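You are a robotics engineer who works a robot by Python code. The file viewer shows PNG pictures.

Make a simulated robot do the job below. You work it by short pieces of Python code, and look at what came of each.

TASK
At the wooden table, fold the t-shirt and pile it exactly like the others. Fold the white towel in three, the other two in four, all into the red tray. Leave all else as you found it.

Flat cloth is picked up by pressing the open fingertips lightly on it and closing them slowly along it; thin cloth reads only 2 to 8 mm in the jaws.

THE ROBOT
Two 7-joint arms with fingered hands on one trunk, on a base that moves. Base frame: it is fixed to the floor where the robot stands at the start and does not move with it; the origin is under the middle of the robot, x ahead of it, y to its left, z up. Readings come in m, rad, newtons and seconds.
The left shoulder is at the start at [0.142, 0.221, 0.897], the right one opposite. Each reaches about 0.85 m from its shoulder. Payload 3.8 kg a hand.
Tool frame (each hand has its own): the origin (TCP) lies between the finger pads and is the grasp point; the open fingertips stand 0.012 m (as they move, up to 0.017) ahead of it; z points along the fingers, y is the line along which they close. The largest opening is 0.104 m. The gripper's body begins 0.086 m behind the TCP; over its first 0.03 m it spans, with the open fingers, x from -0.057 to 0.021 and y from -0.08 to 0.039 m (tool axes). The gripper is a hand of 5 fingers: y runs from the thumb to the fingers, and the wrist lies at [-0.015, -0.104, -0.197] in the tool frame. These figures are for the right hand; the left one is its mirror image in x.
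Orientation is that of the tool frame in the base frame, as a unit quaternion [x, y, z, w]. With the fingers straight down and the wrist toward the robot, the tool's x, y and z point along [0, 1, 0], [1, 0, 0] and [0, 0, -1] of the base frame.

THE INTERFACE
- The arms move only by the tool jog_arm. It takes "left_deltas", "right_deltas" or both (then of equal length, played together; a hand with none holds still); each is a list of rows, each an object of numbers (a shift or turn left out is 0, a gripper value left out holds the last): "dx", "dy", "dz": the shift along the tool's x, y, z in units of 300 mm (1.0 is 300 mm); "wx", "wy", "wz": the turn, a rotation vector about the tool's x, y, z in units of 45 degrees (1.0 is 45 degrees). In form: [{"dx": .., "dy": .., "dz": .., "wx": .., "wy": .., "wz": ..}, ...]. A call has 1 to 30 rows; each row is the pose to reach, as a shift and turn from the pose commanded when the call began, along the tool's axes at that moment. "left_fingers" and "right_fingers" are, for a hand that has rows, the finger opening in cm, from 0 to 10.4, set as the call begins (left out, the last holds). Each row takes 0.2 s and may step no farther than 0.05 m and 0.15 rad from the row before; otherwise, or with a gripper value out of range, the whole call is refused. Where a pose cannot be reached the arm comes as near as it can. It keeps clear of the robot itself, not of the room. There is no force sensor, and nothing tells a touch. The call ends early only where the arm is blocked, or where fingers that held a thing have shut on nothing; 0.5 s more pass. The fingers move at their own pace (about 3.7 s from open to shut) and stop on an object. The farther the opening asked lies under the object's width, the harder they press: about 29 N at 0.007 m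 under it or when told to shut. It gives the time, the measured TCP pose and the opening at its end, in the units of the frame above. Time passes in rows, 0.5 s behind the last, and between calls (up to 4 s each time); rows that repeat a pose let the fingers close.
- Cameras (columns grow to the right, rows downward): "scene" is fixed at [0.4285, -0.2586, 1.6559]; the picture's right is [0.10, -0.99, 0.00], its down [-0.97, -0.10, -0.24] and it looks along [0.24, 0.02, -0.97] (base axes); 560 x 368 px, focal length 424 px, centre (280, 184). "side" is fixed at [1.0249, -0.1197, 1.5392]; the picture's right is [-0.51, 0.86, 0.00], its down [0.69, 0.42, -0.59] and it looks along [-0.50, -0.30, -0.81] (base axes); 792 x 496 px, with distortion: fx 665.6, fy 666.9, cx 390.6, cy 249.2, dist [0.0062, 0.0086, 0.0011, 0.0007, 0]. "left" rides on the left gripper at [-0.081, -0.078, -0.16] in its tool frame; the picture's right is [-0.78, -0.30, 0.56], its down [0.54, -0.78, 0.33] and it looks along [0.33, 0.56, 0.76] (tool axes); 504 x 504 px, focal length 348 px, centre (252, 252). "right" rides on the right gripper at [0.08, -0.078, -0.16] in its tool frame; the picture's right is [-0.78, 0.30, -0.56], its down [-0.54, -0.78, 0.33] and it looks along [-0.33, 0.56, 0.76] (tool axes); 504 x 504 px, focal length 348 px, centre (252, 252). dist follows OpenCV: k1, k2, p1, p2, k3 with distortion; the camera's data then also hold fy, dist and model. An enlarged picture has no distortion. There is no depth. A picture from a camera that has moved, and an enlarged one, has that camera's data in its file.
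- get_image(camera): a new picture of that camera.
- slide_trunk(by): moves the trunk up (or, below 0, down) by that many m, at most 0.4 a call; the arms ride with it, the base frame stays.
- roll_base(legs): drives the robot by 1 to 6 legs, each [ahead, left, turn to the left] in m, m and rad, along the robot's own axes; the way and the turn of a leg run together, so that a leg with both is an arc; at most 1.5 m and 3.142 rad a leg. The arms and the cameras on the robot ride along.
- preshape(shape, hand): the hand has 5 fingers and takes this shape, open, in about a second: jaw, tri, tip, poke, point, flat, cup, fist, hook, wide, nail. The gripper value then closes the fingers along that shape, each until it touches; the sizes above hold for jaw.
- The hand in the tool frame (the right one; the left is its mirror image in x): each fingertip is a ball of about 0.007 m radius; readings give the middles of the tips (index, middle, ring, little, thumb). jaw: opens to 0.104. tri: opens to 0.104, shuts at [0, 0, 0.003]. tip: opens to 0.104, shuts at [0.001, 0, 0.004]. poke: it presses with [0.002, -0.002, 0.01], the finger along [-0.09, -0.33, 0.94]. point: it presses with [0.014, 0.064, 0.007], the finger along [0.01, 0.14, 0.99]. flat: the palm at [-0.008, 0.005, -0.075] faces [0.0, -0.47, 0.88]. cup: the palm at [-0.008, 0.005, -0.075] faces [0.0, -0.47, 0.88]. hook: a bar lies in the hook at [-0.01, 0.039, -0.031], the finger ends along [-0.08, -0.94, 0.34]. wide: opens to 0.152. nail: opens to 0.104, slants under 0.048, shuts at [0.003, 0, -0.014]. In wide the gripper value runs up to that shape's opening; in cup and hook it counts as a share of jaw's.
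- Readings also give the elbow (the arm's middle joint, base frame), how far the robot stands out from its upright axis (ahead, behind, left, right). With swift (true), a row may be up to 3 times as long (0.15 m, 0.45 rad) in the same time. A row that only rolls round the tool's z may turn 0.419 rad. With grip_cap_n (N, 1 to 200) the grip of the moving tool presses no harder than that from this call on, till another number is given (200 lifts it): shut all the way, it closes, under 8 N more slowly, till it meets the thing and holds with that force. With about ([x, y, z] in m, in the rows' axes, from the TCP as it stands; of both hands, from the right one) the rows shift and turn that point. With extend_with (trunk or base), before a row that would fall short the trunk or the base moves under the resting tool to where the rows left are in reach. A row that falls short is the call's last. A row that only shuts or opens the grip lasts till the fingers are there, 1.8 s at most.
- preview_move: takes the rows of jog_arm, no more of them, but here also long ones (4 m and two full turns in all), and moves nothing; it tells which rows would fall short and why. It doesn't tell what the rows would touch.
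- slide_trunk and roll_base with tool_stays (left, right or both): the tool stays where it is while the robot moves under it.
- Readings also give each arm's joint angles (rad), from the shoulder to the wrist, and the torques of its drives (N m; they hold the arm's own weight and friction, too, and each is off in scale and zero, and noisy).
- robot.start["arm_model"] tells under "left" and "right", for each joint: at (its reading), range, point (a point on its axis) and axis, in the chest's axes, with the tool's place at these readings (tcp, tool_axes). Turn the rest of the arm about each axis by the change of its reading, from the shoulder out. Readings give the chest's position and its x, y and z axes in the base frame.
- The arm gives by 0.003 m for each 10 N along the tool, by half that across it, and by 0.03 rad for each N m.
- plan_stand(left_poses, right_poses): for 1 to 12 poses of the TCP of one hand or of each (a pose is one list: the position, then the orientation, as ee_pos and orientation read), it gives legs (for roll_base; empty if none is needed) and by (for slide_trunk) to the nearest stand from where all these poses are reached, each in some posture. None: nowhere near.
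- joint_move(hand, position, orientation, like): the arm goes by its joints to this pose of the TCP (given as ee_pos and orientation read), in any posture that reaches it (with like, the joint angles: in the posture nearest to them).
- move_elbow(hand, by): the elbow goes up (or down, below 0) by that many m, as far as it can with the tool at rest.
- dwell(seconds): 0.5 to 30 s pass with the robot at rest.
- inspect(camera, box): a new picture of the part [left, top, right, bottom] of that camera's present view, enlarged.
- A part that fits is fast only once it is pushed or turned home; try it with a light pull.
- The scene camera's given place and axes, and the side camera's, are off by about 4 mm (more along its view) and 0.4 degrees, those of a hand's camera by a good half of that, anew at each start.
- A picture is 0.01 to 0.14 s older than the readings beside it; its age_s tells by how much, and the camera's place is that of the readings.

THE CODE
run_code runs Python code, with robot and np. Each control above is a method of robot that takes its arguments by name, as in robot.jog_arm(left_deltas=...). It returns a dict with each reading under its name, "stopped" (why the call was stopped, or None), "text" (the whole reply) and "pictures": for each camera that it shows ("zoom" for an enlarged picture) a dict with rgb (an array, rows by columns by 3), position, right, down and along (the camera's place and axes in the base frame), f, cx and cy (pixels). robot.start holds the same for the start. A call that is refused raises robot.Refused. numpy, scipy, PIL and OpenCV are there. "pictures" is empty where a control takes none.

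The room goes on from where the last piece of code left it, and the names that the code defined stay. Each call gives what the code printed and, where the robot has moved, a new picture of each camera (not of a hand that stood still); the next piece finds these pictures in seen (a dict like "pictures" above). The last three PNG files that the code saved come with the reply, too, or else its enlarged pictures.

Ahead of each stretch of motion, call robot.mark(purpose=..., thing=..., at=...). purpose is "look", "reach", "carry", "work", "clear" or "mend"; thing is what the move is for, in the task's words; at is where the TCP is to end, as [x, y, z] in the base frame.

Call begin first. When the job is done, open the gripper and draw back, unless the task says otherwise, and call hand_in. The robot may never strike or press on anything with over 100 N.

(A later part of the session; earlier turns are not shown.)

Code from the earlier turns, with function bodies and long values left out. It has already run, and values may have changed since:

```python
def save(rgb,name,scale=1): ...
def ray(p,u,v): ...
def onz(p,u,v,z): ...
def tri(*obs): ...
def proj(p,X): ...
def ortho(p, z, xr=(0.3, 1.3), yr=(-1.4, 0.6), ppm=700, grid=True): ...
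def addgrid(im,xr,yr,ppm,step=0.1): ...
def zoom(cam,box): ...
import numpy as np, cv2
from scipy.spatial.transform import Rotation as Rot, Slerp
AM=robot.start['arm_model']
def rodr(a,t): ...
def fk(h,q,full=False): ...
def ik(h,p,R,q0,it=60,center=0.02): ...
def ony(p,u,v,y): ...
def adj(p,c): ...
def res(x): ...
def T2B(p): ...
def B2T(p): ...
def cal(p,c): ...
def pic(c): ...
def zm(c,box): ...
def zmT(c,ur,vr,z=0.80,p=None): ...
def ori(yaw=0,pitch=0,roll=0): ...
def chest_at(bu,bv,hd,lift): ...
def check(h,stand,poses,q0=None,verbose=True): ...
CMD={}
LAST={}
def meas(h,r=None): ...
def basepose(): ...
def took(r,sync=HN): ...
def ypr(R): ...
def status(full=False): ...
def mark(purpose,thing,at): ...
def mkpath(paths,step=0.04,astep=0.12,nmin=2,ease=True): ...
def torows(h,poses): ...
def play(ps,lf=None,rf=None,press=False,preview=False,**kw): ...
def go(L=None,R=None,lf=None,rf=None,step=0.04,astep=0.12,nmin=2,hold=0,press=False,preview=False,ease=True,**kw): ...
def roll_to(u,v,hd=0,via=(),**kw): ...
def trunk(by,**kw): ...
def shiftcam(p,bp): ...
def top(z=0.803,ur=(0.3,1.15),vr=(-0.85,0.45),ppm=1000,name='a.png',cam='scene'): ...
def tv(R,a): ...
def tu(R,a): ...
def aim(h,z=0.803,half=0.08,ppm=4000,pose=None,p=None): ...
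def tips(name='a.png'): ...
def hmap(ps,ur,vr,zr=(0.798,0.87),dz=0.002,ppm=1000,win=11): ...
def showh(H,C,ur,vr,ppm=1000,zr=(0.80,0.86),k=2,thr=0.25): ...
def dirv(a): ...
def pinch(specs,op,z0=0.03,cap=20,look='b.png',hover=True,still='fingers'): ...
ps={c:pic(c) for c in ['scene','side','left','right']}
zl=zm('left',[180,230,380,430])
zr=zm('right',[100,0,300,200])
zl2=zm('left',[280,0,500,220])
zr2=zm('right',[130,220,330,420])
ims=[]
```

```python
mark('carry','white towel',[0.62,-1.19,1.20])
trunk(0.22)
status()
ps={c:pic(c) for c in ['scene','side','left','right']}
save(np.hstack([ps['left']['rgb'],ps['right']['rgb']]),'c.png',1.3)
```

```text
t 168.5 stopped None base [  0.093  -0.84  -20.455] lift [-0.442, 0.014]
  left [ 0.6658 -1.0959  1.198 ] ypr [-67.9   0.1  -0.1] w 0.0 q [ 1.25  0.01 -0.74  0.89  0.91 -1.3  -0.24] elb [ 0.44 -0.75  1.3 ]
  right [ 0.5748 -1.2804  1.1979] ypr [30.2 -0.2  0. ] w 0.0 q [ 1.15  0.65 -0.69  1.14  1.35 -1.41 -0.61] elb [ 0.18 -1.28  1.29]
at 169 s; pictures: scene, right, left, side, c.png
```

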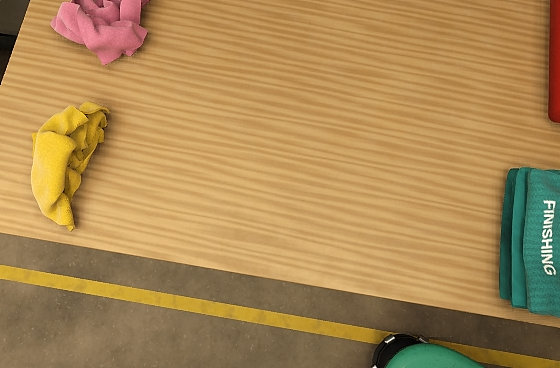

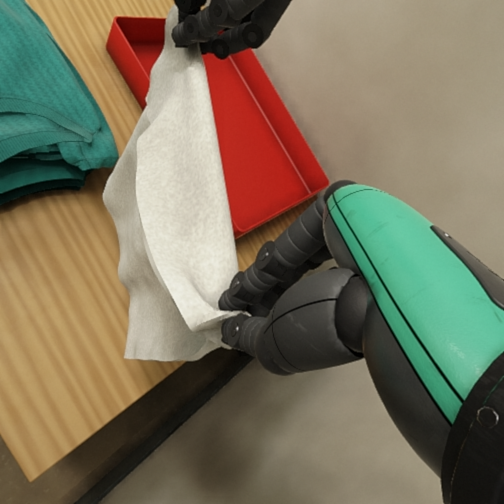

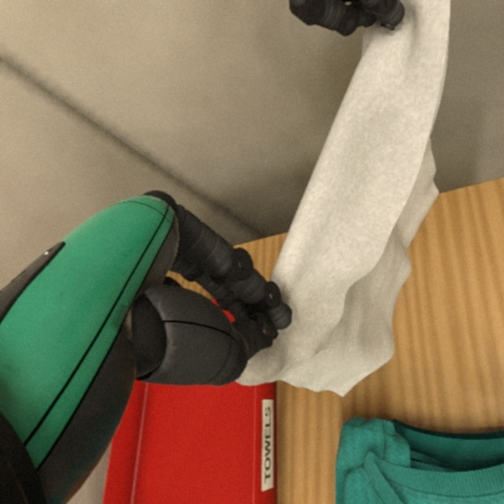

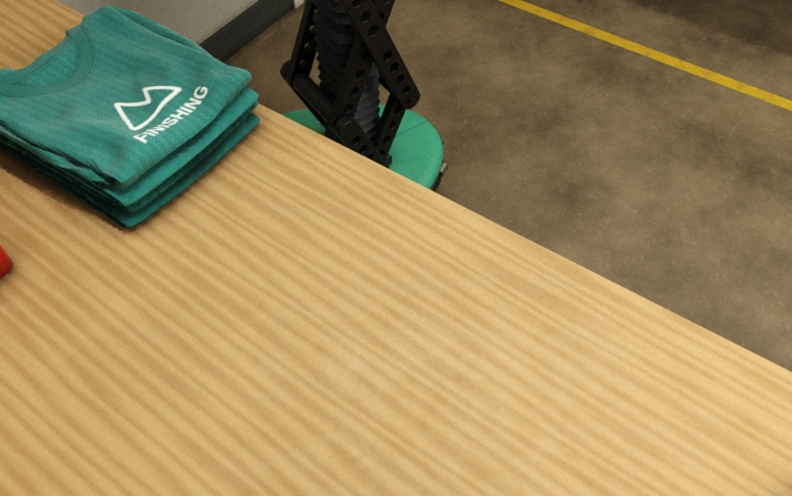

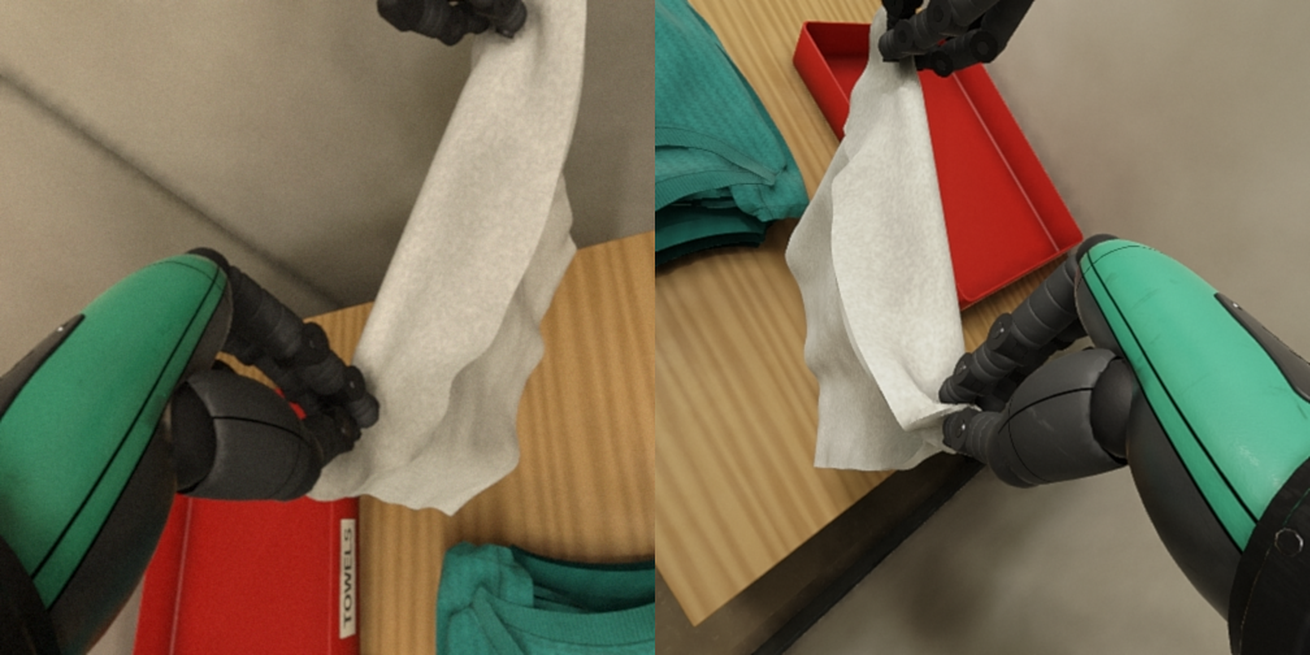

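```python
pl_,pr_=ps['left'],ps['right']
print(tri((pl_,437,192),(pr_,125,358)))
print(tri((pl_,343,396),(pr_,104,198)))
print(tri((pl_,392,358),(pr_,104,198)))
print(tri((pl_,412,265),(pr_,118,272)))
print(tri((pl_,343,396),(pr_,127,140)))
```

```text
(array([ 0.5842, -1.2865,  0.9365]), [0.0037, 0.0037])
(array([ 0.7494, -1.0556,  0.8006]), [0.0252, 0.0252])
(array([ 0.6647, -1.1   ,  0.9298]), [0.0017, 0.0017])
(array([ 0.6237, -1.197 ,  0.9493]), [0.0032, 0.0032])
(array([ 0.7044, -1.0595,  0.9863]), [0.0016, 0.0016])
at 169 s; pictures: none, as the robot has not moved
```

```python
bp=basepose();print(bp)
pL,RL=CMD['left'];pR,RR=CMD['right'];print(pL,pR,np.linalg.norm(pL-pR))
Rh=Rot.from_euler('z',bp[2],degrees=True).as_matrix()
b0=np.array([bp[0],bp[1],0])
dd=np.linalg.norm((pL-pR)[:2])/2
tL=b0+Rh@np.array([0.58,dd,1.225]);tR=b0+Rh@np.array([0.58,-dd,1.225])
RL2=Rh@ori(-42);RR2=Rh@ori(56)
up=np.array([0,0,0.022])
r=go(L=[(pL+up+0.15*(tL-pL),RL),(tL,RL2)],R=[(pR+up+0.15*(tR-pR),RR),(tR,RR2)],preview=True)
print(r['text'][:400])
for z in [1.0,0.82]:
  for u in [0.45,0.72]:
    check('left',(0,0,0,0.222),[(np.array([u,dd,z]),ori(-42))]);check('right',(0,0,0,0.222),[(np.array([u,-dd,z]),ori(56))])
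```

```text
(np.float64(0.09267613762708704), np.float64(-0.8398181907499536), np.float64(-20.45459328617039))
[ 0.66575985 -1.09587738  1.198     ] [ 0.57482535 -1.2803532   1.1979    ] 0.2056706590644373
preview 6 rows: every row is in reach
left fingertips at the last pose, as now bent (base frame): [[0.613, -0.982, 1.224], [0.635, -0.983, 1.221], [0.647, -0.967, 1.227], [0.661, -0.964, 1.239], [0.621, -0.977, 1.226]]
right fingertips at the last pose, as now bent (base frame): [[0.539, -1.161, 1.223], [0.553, -1.173, 1.224], [0.556, -1.192, 1.226], [0.564, -1.203, 1.239], [0.533, -1.175, 1.223]]
every row is in reach
left fingertips at the last pose, as now bent (base frame): [[0.613, -0.982, 1.224], [0.635, -0.983, 1.221], [0.647, -0.967, 1.227], [0.661, -0.964, 1.239], [0.621, -0.977, 1.226]]
right fingertips at the last pose, as now bent (base frame): [[0.539, -1.161, 1.223], [0.553, -1.173, 1.224], [0.556, -1.192, 1.226], [0.564, -1.203, 1.239], [0.533, -1.175, 1.223]]
left [0.45 0.1  1.  ] err 0.000 0.00 q [ 1.27  0.97 -0.91  2.19  1.28 -1.34  0.38] margin 0.32 j4 elbow [0.23 0.45 1.08]
right [ 0.45 -0.1   1.  ] err 0.000 0.00 q [ 1.23  0.95 -0.86  2.12  1.44 -1.32  0.07] margin 0.40 j4 elbow [ 0.23 -0.45  1.07]
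left [0.72 0.1  1.  ] err 0.000 0.00 q [ 1.58  0.22 -0.89  0.68  1.22 -1.26 -0.41] margin 0.62 j2 elbow [0.34 0.26 1.12]
right [ 0.72 -0.1   1.  ] err 0.002 0.00 q [ 1.73  0.04 -0.83  0.2   1.34 -1.3  -0.9 ] margin 0.16 j4 elbow [ 0.34 -0.21  1.17]
left [0.45 0.1  0.82] err 0.000 0.00 q [ 0.73  0.92 -0.89  2.12  0.86 -1.07  0.27] margin 0.39 j4 elbow [0.18 0.44 0.99]
right [ 0.45 -0.1   0.82] err 0.000 0.00 q [ 0.75  0.91 -0.86  2.04  1.09 -1.05 -0.09] margin 0.47 j4 elbow [ 0.18 -0.44  0.99]
left [0.72 0.1  0.82] err 0.000 0.00 q [ 1.34  0.15 -0.87  0.51  1.19 -0.96 -0.61] margin 0.47 j4 elbow [0.33 0.24 1.05]
right [ 0.72 -0.1   0.82] err 0.009 0.02 q [ 1.44  0.03 -0.79  0.19  1.33 -1.04 -1.06] margin 0.16 j4 elbow [ 0.34 -0.21  1.08]
at 171 s; pictures: scene, side
```

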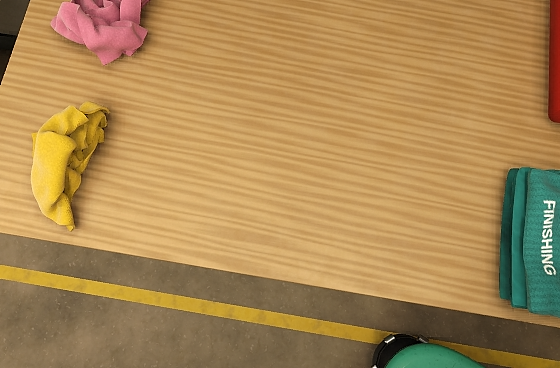

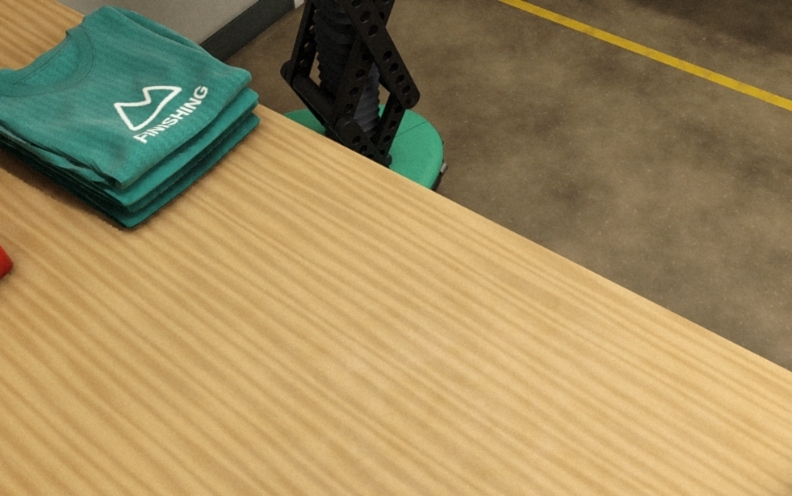

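```python
mark('carry','white towel',[0.74,-0.25,1.225])
go(L=[(pL+up+0.15*(tL-pL),RL),(tL,RL2)],R=[(pR+up+0.15*(tR-pR),RR),(tR,RR2)],step=0.03)
roll_to(0.16,-0.25,0)
status(True)
```

```text
t 177.3 stopped None base [ 0.156 -0.251 -0.172] lift [-0.442, 0.014]
  left [ 0.7374 -0.1481  1.2274] ypr [-42.5  -0.3  -0.2] w 0.0 q [ 1.07  0.39 -0.6   1.42  0.98 -1.52 -0.14] elb [0.42 0.07 1.26]
    tips [[-0.0092, -0.0007, 0.0026], [0.0102, 0.0098, 0.0073], [0.028, -0.0017, 0.0005], [0.0422, 0.002, -0.0116], [0.0015, -0.0009, 0.0006]] tq [18.3, -0.55, 7.21, 4.51, -0.03, 0.57, 0.22]
  right [ 0.7389 -0.3534  1.2273] ypr [55.6  0.3 -0.1] w 0.0 q [ 1.18  0.47 -0.76  1.31  1.27 -1.43 -0.37] elb [ 0.42 -0.59  1.29]
    tips [[0.0071, 0.0027, 0.0041], [-0.0111, 0.0087, 0.0022], [-0.0281, 0.0006, 0.0013], [-0.0423, 0.0015, -0.0125], [-0.0013, -0.0097, 0.0036]] tq [14.47, 0.95, 4.81, 3.09, 0.06, 0.37, -0.14]
at 177 s; pictures: scene, right, left, side
```

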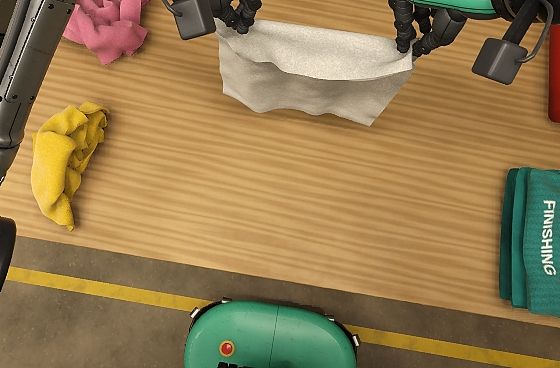

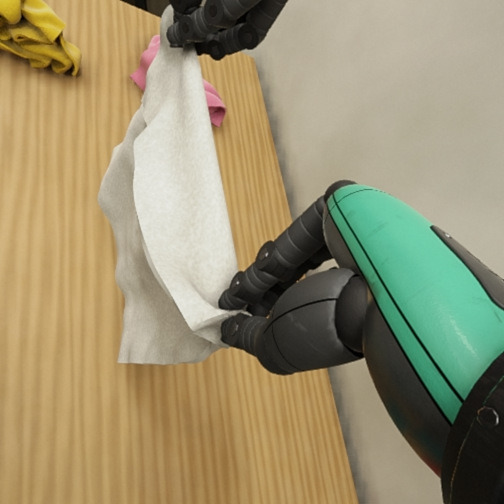

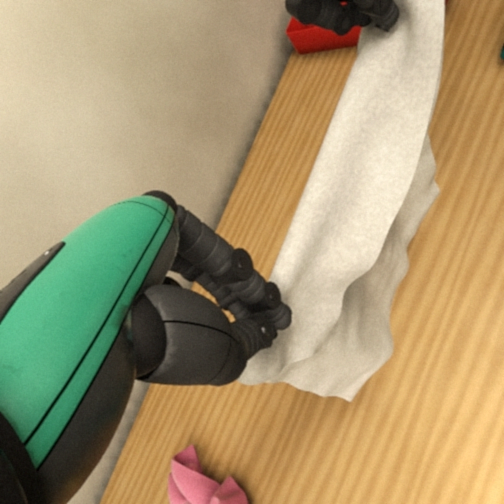

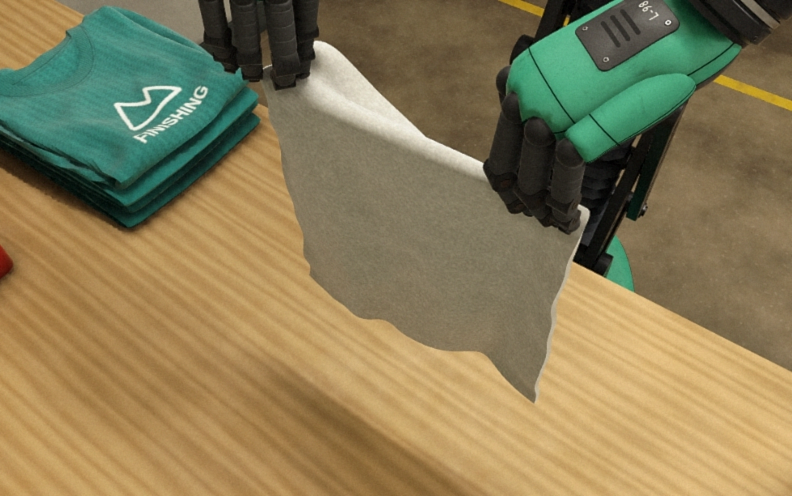

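```python
ps={c:pic(c) for c in ['scene','side','left','right']}
zs=zm('scene',[200,0,430,150]);zd=zm('side',[240,20,620,420])
save(zs['rgb'],'a.png',2);save(zd['rgb'],'b.png',1.4)
print(zs['rgb'].shape,zd['rgb'].shape)
print('BL',tri((ps['scene'],223,93),(ps['side'],536,403),(ps['left'],351,401)))
print('BR',tri((ps['scene'],370,126),(ps['side'],309,275),(ps['right'],118,362)))
```

```text
(368, 560, 3) (498, 792, 3)
BL (array([ 0.7561, -0.09  ,  0.9782]), [0.003, 0.0005, 0.0034])
BR (array([ 0.7452, -0.3558,  0.9479]), [0.0007, 0.0011, 0.0014])
at 179 s; pictures: a.png, b.png
```

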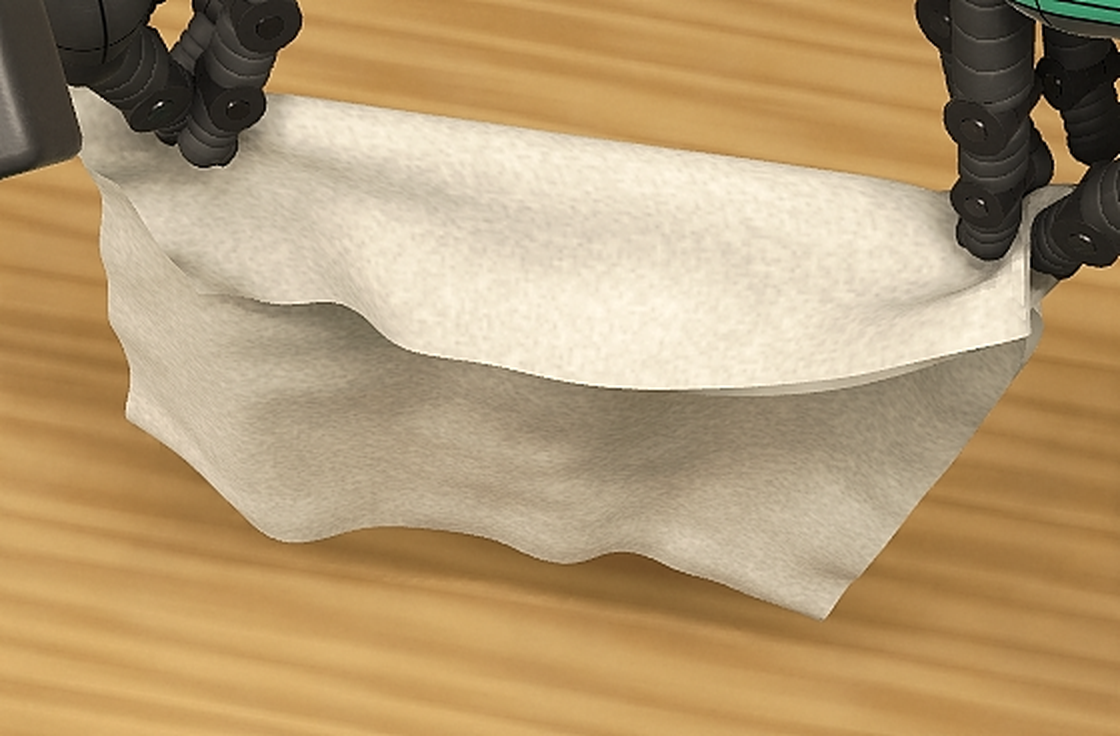

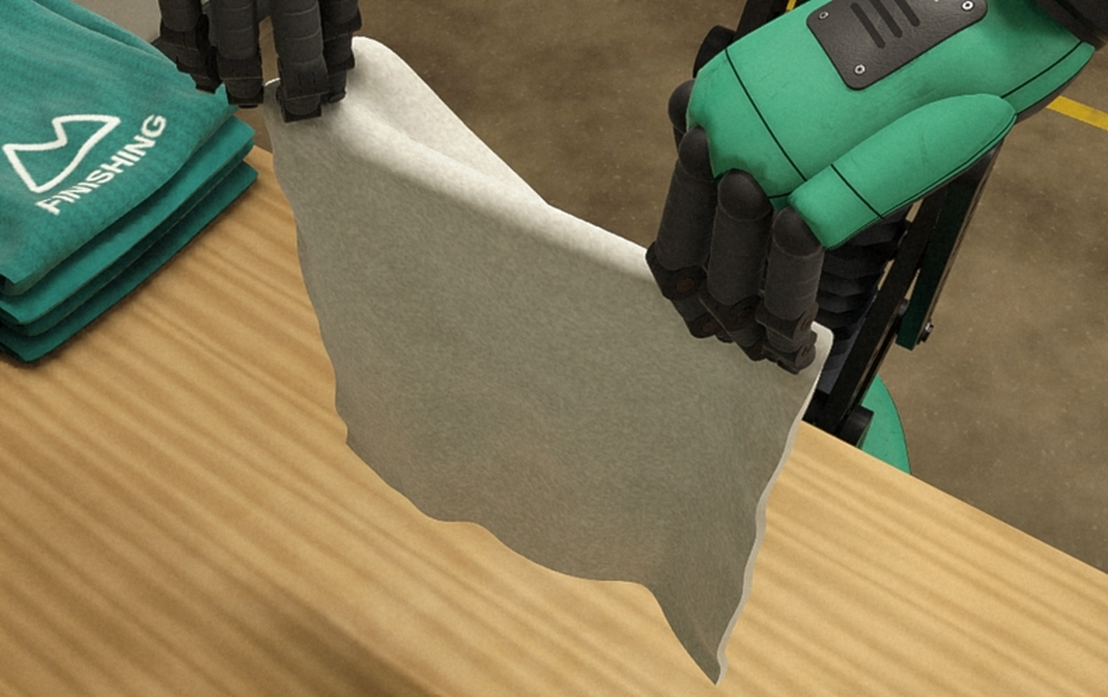

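```python
mark('work','white towel',[0.62,-0.25,0.90])
trunk(-0.12)
pL,RL=CMD['left'];pR,RR=CMD['right'];print(pL,pR)
A=lambda *a:np.array(a,float)
vl,vr_=-0.149,-0.352
Lw=[(A(0.80,vl,1.095),RL),(A(0.825,vl,1.062),RL),(A(0.79,vl,1.015),RL),(A(0.71,vl,0.95),RL),(A(0.635,vl,0.905),RL)]
Rw=[(A(0.80,vr_,1.11),RR),(A(0.825,vr_,1.085),RR),(A(0.785,vr_,1.035),RR),(A(0.695,vr_,0.955),RR),(A(0.61,vr_,0.895),RR)]
r=go(L=Lw,R=Rw,step=0.025,preview=True)
if 'every row' in r['text']:
    go(L=Lw,R=Rw,step=0.025);status()
zs=zmT('scene',(0.45,0.95),(-0.5,0.0));save(zs['rgb'],'a.png',2)
zd=zmT('side',(0.5,0.9),(-0.45,-0.05));save(zd['rgb'],'b.png',1.4)
```

```text
[ 0.73751891 -0.14856712  1.1093    ] [ 0.73894496 -0.35296928  1.109     ]
preview 18 rows: every row is in reach
left fingertips at the last pose, as now bent (base frame): [[0.619, -0.187, 0.901], [0.641, -0.181, 0.896], [0.645, -0.161, 0.903], [0.658, -0.153, 0.915], [0.626, -0.18, 0.902]]
right fingertips at the last pose, as now bent (base frame): [[0.587, -0.377, 0.889], [0.604, -0.384, 0.89], [0.613, -0.4, 0.892], [0.625, -0.408, 0.905], [0.585, -0.392, 0.889]]
t 185.0 stopped None base [ 0.156 -0.251 -0.172] lift [-0.322, 0.134]
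  left [ 0.6341 -0.1489  0.9034] ypr [-42.2  -0.2  -0.3] w 0.0 q [ 0.45  0.55 -0.55  1.87  0.76 -1.24 -0.08] elb [0.3  0.11 1.02]
  right [ 0.6098 -0.3525  0.8932] ypr [55.5  0.1 -0.1] w 0.0 q [ 0.44  0.64 -0.58  1.88  0.96 -1.19 -0.31] elb [ 0.3  -0.63  1.03]
at 185 s; pictures: scene, right, left, side, a.png, b.png
```

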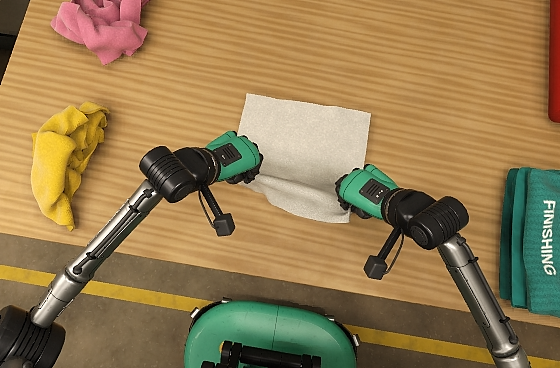

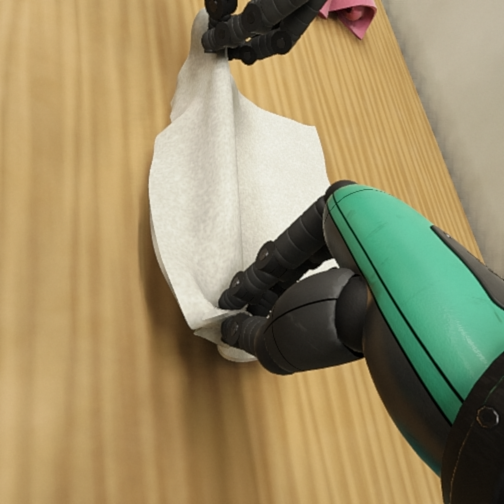

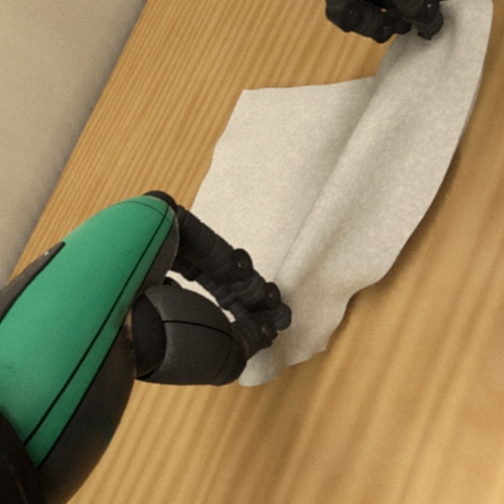

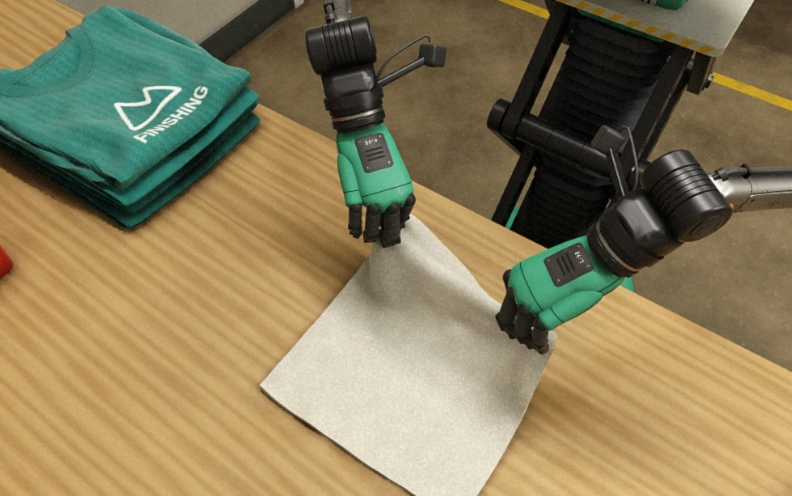

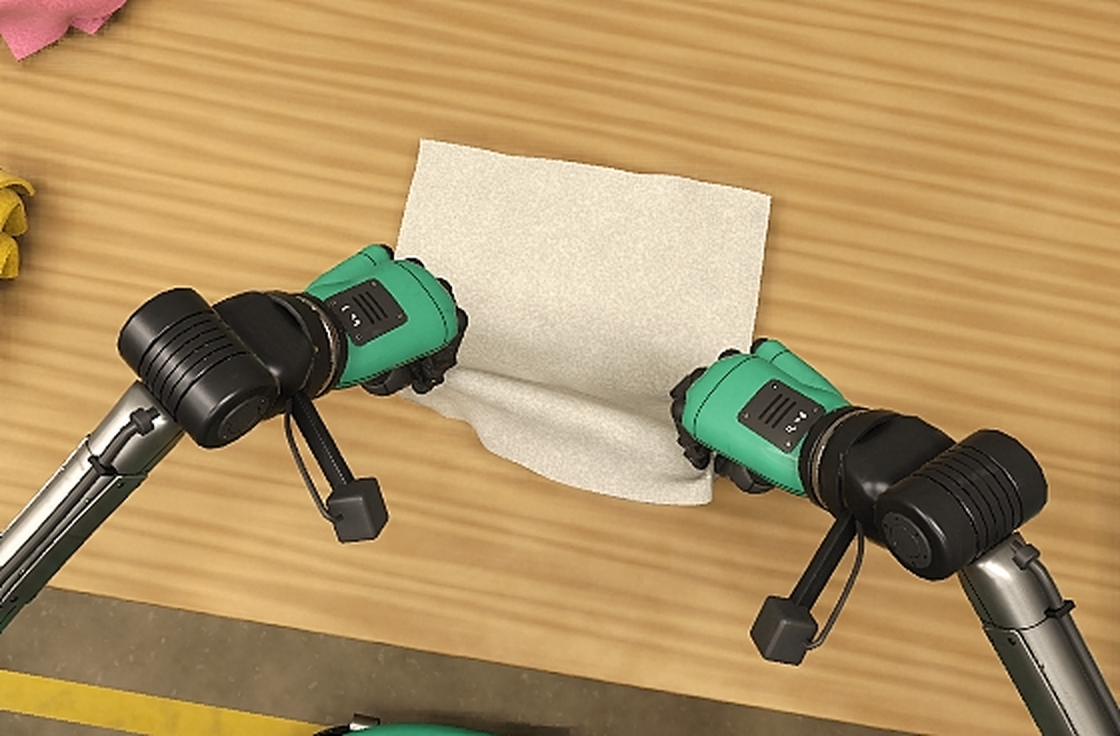

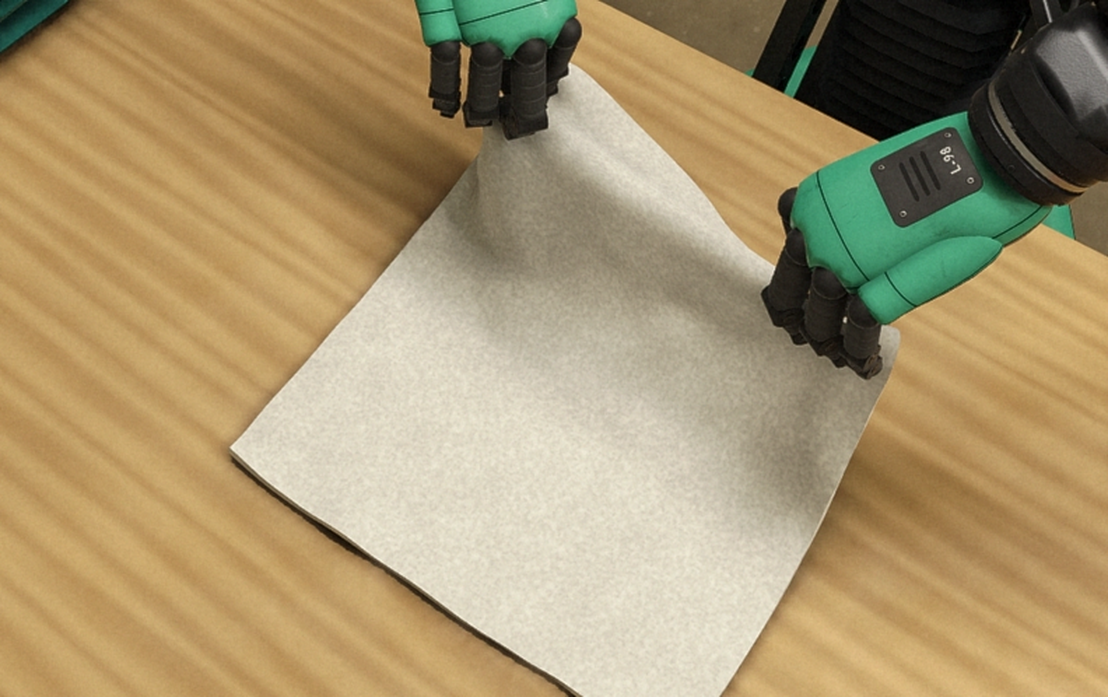

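```python
zl=zm('left',[200,230,400,430]);zr=zm('right',[120,0,300,180])
save(np.hstack([zl['rgb'],zr['rgb']]),'a.png',1.3)
ps={c:pic(c) for c in ['scene','side','left','right']}
print(tri((ps['left'],326,349),(ps['right'],171,120)))
print(tri((ps['left'],326,349),(ps['right'],170,105)))
print(tri((ps['left'],383,277),(ps['right'],156,137)))
top(0.803,(0.45,0.95),(-0.5,0.0),1800,'b.png')
```

```text
(array([ 0.6438, -0.1409,  0.7863]), [0.0029, 0.0029])
(array([ 0.6346, -0.1421,  0.8071]), [0.0033, 0.0033])
(array([ 0.6043, -0.2014,  0.8324]), [0.0032, 0.0032])
at 185 s; pictures: a.png, b.png
```

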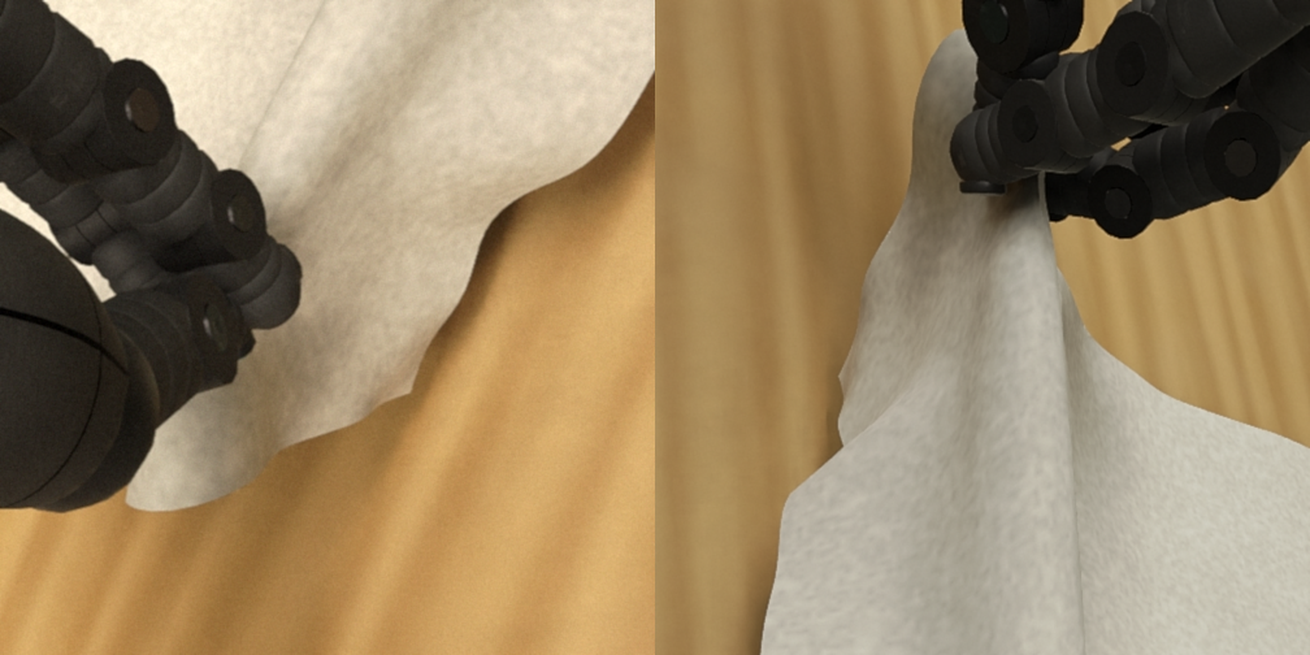

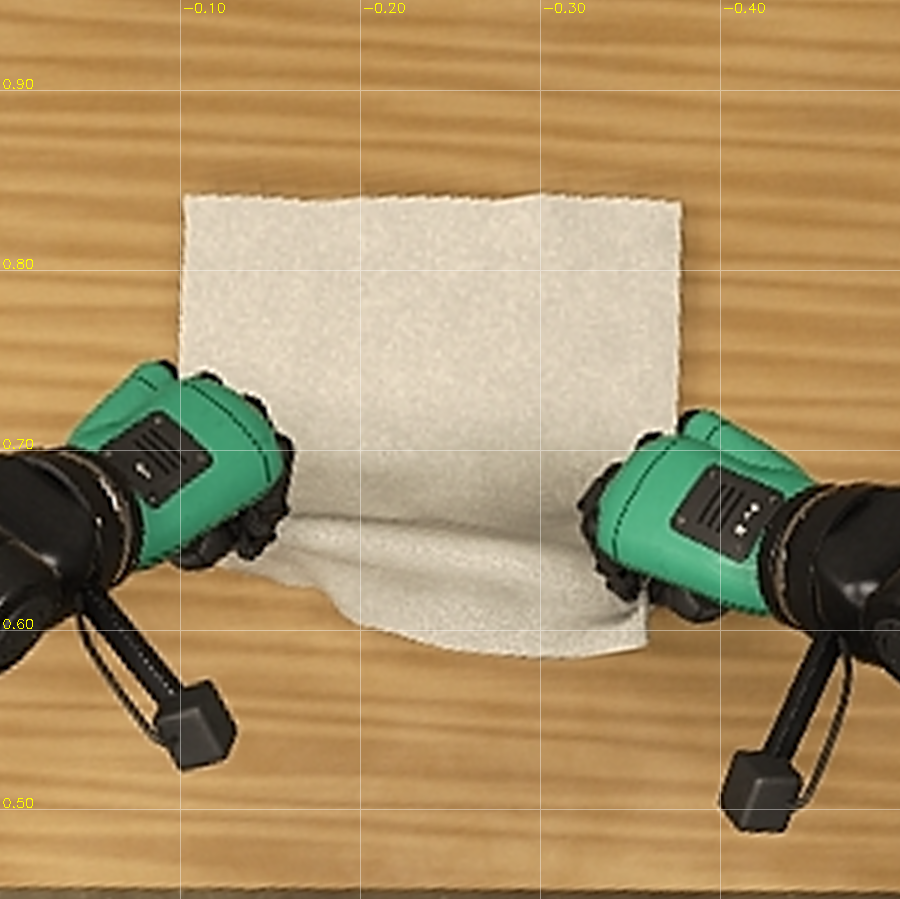

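```python
RLt=tv(RL,28)
Lw=[(A(0.65,-0.149,0.895),tv(RL,18)),(A(0.66,-0.149,0.868),RLt)]
Rw=[(A(0.61,-0.350,0.88),RR),(A(0.607,-0.347,0.858),RR)]
r=go(L=Lw,R=Rw,step=0.02,preview=True)
if 'every row' in r['text']:
    go(L=Lw,R=Rw,step=0.02);status()
zl=zm('left',[200,200,460,460]);zr=zm('right',[80,0,300,220])
save(np.hstack([zl['rgb'],zr['rgb']]),'a.png',1.3)
top(0.803,(0.45,0.95),(-0.5,0.0),1800,'b.png')
```

```text
preview 6 rows: every row is in reach
left fingertips at the last pose, as now bent (base frame): [[0.645, -0.188, 0.869], [0.662, -0.182, 0.855], [0.669, -0.162, 0.859], [0.686, -0.155, 0.864], [0.652, -0.181, 0.867]]
right fingertips at the last pose, as now bent (base frame): [[0.584, -0.371, 0.854], [0.602, -0.378, 0.855], [0.61, -0.394, 0.857], [0.622, -0.402, 0.87], [0.583, -0.386, 0.854]]
t 187.0 stopped None base [ 0.156 -0.251 -0.172] lift [-0.322, 0.134]
  left [ 0.6597 -0.149   0.8676] ypr [-46.3 -20.6 -19.8] w 0.0 q [ 0.78  0.32 -0.61  1.2   0.99 -1.52 -0.22] elb [0.39 0.05 1.05]
  right [ 0.6072 -0.347   0.8579] ypr [56.   0.1  0. ] w 0.0 q [ 0.4   0.62 -0.61  1.82  0.92 -1.12 -0.36] elb [ 0.29 -0.63  1.02]
at 187 s; pictures: scene, right, left, side, a.png, b.png
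```

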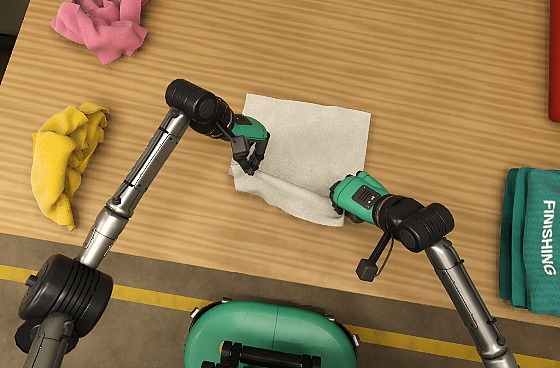

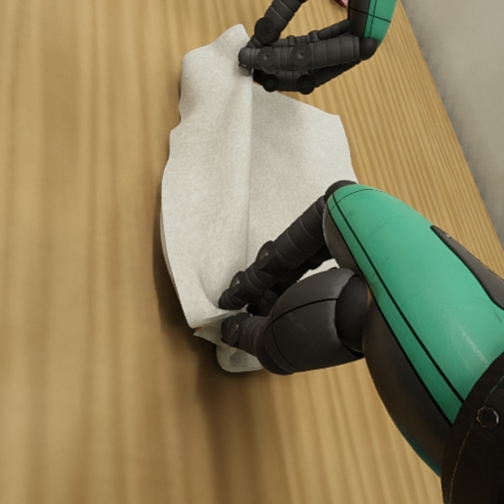

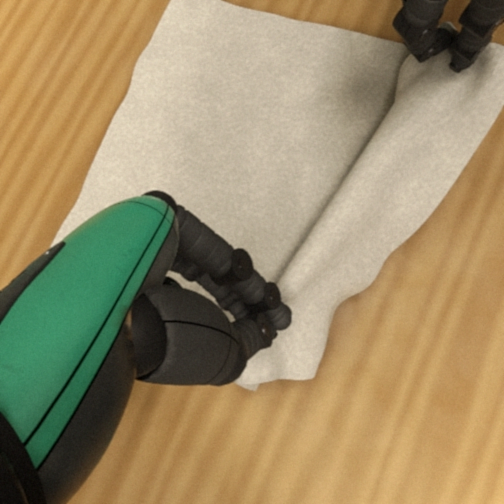

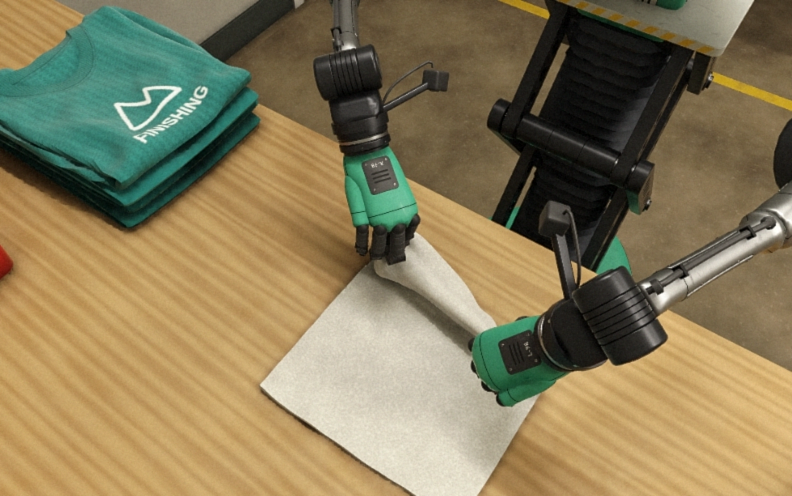

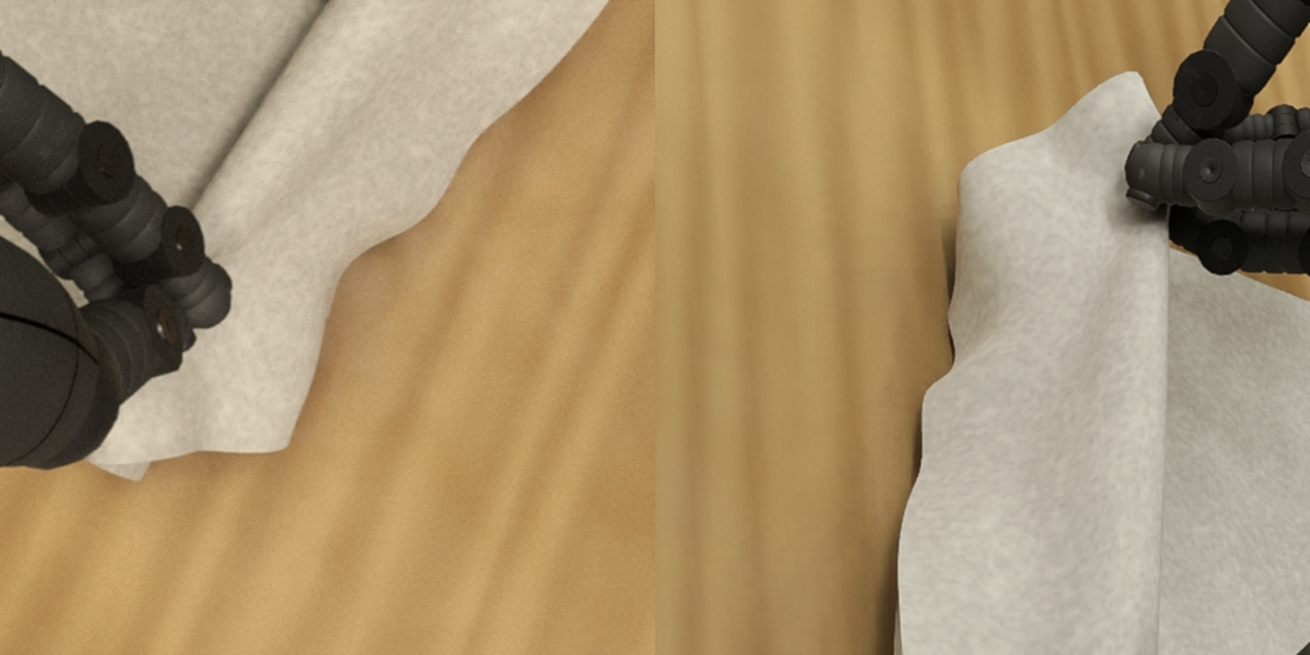

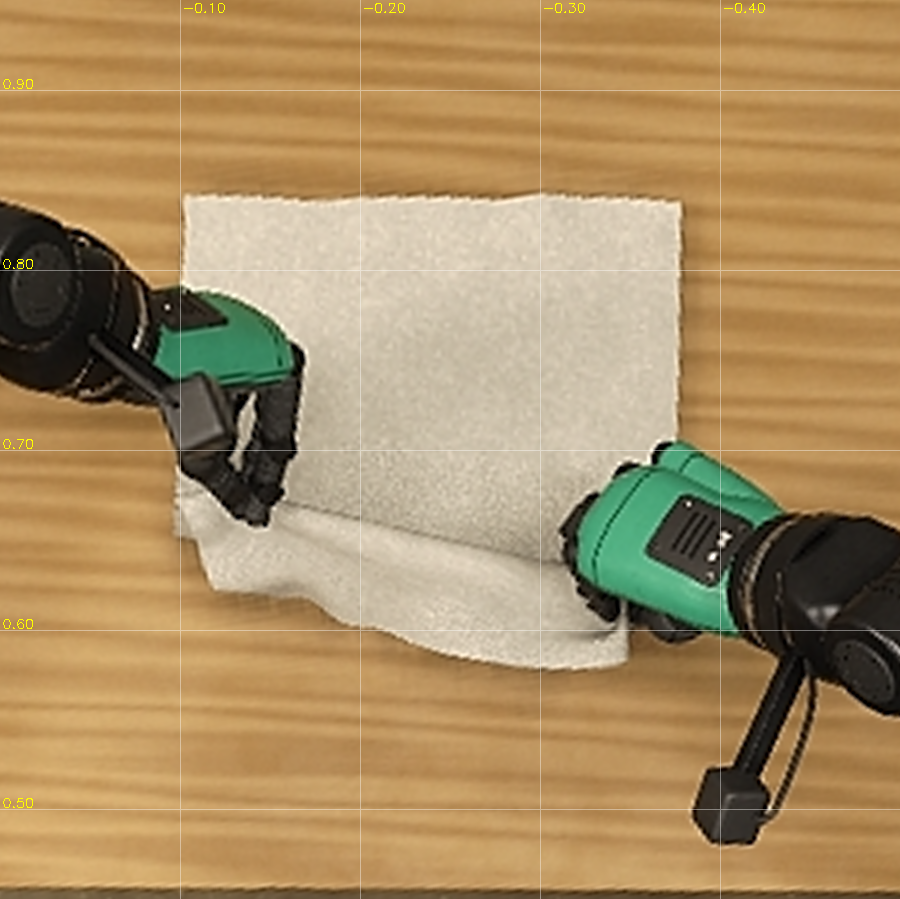

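```python
print([ (j['range']) for j in AM['left']['joints']] if 'joints' in AM['left'] else AM['left'])
for a in [35,45,55]:
    check('left',(0.156,-0.251,0,0.322),[(A(0.625,-0.149,0.905),tv(RL,a)),(A(0.60,-0.149,0.835),tv(RL,a))],q0=LAST['left_joints'] if 'left_joints' in LAST else None)
z1=zm('right',[140,10,260,150]);z2=zm('left',[240,290,380,430]);z3=zmT('scene',(0.58,0.70),(-0.2,-0.08),0.82)
save(np.hstack([z1['rgb'],z2['rgb']]),'a.png',1.3);save(z3['rgb'],'b.png',1.5)
print([k for k in LAST.keys()])
```

```text
{'at': [2.59932, 0.21921, -1.38911, 1.41738, 1.43588, -1.70588, 1.17548], 'range': [[-1.15192, 2.96706], [-0.40143, 2.56563], [-2.56563, 2.56563], [0.03491, 2.51327], [-2.86234, 2.86234], [-2.00713, 2.00713], [-3.00197, 3.00197]], 'point': [[0.0396, 0.1522, 0.0001], [0.0396, 0.2212, 0.0001], [0.0837, 0.2403, 0.0734], [0.1853, 0.2563, 0.2525], [0.2037, 0.1709, 0.3177], [0.211, -0.0332, 0.4072], [0.2611, -0.0333, 0.3844]], 'axis': [[-0.0001, -1.0, 0.0001], [-0.8567, 0.0001, 0.5158], [-0.5035, -0.2175, -0.8362], [0.8629, -0.1765, -0.4736], [-0.0329, 0.9155, -0.401], [-0.3837, -0.3821, -0.8407], [-0.91, 0.0019, 0.4145]], 'slides': [False, False, False, False, False, False, False], 'tcp': [0.3969, -0.0485, 0.2837], 'tool_axes': [[0.0031, 1.0, 0.0022], [0.8787, -0.0037, 0.4773], [0.4773, 0.0005, -0.8787]]}
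left [ 0.62 -0.15  0.9 ] err 0.000 0.00 q [ 1.04  0.55 -1.16  1.24  1.52 -1.38 -0.04] margin 0.62 j6 elbow [0.4  0.1  1.13]
left [ 0.6  -0.15  0.84] err 0.000 0.00 q [ 0.93  0.55 -1.2   1.24  1.48 -1.26 -0.08] margin 0.75 j6 elbow [0.38 0.1  1.1 ]
left [ 0.62 -0.15  0.9 ] err 0.000 0.00 q [ 1.15  0.44 -1.3   0.98  1.71 -1.47 -0.12] margin 0.54 j6 elbow [0.42 0.07 1.15]
left [ 0.6  -0.15  0.84] err 0.000 0.00 q [ 1.03  0.44 -1.31  0.98  1.66 -1.36 -0.16] margin 0.64 j6 elbow [0.41 0.07 1.12]
left [ 0.62 -0.15  0.9 ] err 0.000 0.00 q [ 1.23  0.25 -1.45  0.6   1.91 -1.6  -0.24] margin 0.41 j6 elbow [0.44 0.01 1.16]
left [ 0.6  -0.15  0.84] err 0.000 0.00 q [ 1.1   0.24 -1.41  0.58  1.82 -1.51 -0.3 ] margin 0.50 j6 elbow [0.43 0.01 1.12]
['stopped', 'text', 'time', 'left_ee_pos', 'left_orientation', 'left_width', 'left_shape', 'left_fingertips', 'left_joint angles', 'left_joint torques', 'left_elbow', 'right_ee_pos', 'right_orientation', 'right_width', 'right_shape', 'right_fingertips', 'right_joint angles', 'right_joint torques', 'right_elbow', 'trunk travel left (down, up)', 'robot x, y, heading', 'stands out', 'chest position', 'chest axes', "left joints allow a turn about the tool's z of", "right joints allow a turn about the tool's z of", 'stopped in row 5 (left hand)']
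at 187 s; pictures: a.png, b.png
```

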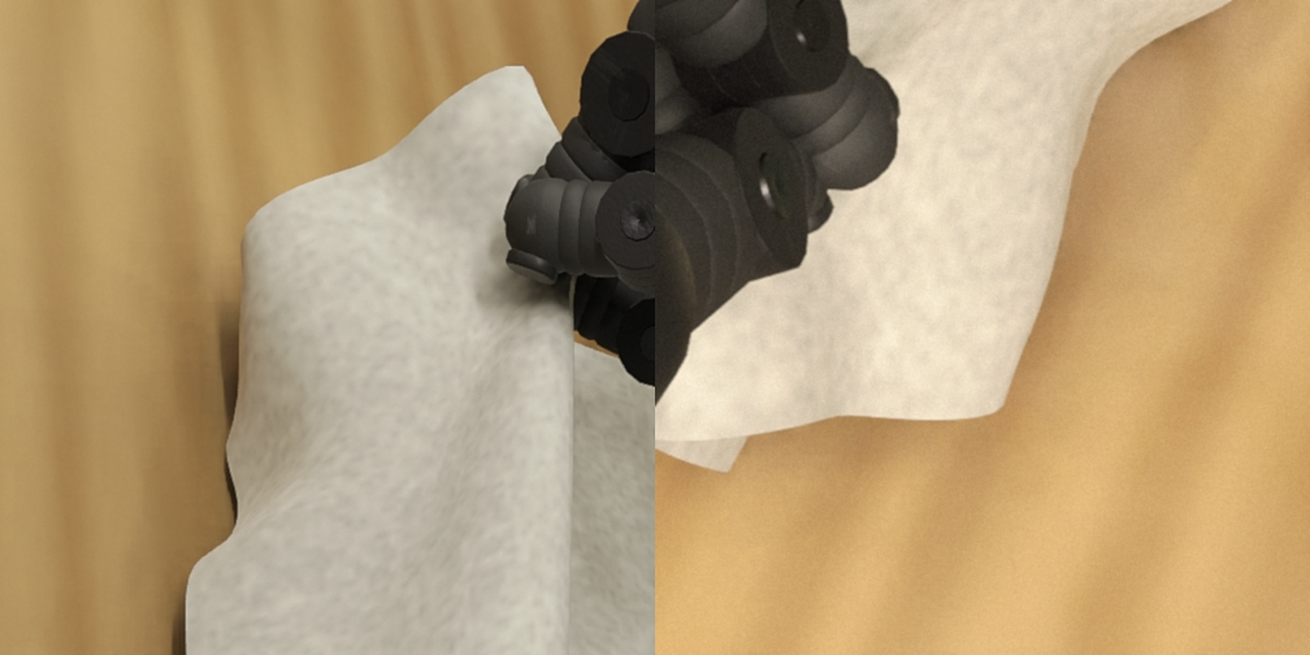

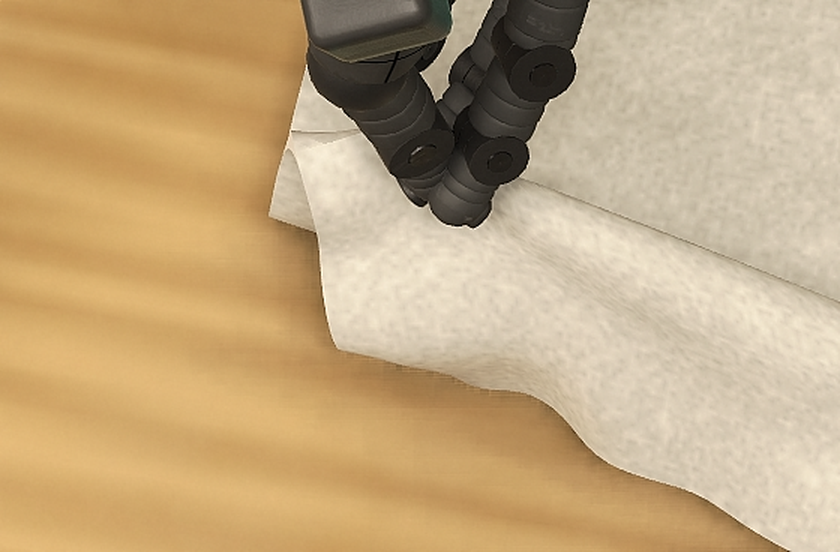

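```python
Lw=[(A(0.655,-0.149,0.895),tv(RL,38)),(A(0.628,-0.149,0.905),tv(RL,50))]
Rw=[(A(0.60,-0.349,0.858),RR),(A(0.588,-0.351,0.855),RR)]
r=go(L=Lw,R=Rw,step=0.02,preview=True)
if 'every row' in r['text']:
    go(L=Lw,R=Rw,step=0.02);status()
zl=zm('left',[200,200,460,460]);zr=zm('right',[80,0,300,220])
save(np.hstack([zl['rgb'],zr['rgb']]),'a.png',1.3)
save(zmT('scene',(0.54,0.70),(-0.24,-0.06),0.84)['rgb'],'b.png',1.5)
```

```text
preview 5 rows: every row is in reach
left fingertips at the last pose, as now bent (base frame): [[0.614, -0.186, 0.91], [0.624, -0.18, 0.889], [0.633, -0.16, 0.891], [0.65, -0.153, 0.89], [0.62, -0.179, 0.905]]
right fingertips at the last pose, as now bent (base frame): [[0.565, -0.374, 0.851], [0.582, -0.381, 0.852], [0.591, -0.398, 0.854], [0.603, -0.405, 0.867], [0.564, -0.389, 0.851]]
t 188.6 stopped None base [ 0.156 -0.251 -0.172] lift [-0.322, 0.134]
  left [ 0.6285 -0.1498  0.9054] ypr [-55.1 -34.6 -39.2] w 0.0 q [ 0.94  0.21 -0.6   0.91  1.11 -1.83 -0.15] elb [0.42 0.02 1.08]
  right [ 0.5874 -0.35    0.8558] ypr [55.8  0.5  0. ] w 0.0 q [ 0.34  0.66 -0.6   1.9   0.92 -1.1  -0.33] elb [ 0.27 -0.64  1.02]
at 189 s; pictures: scene, right, left, side, a.png, b.png
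```

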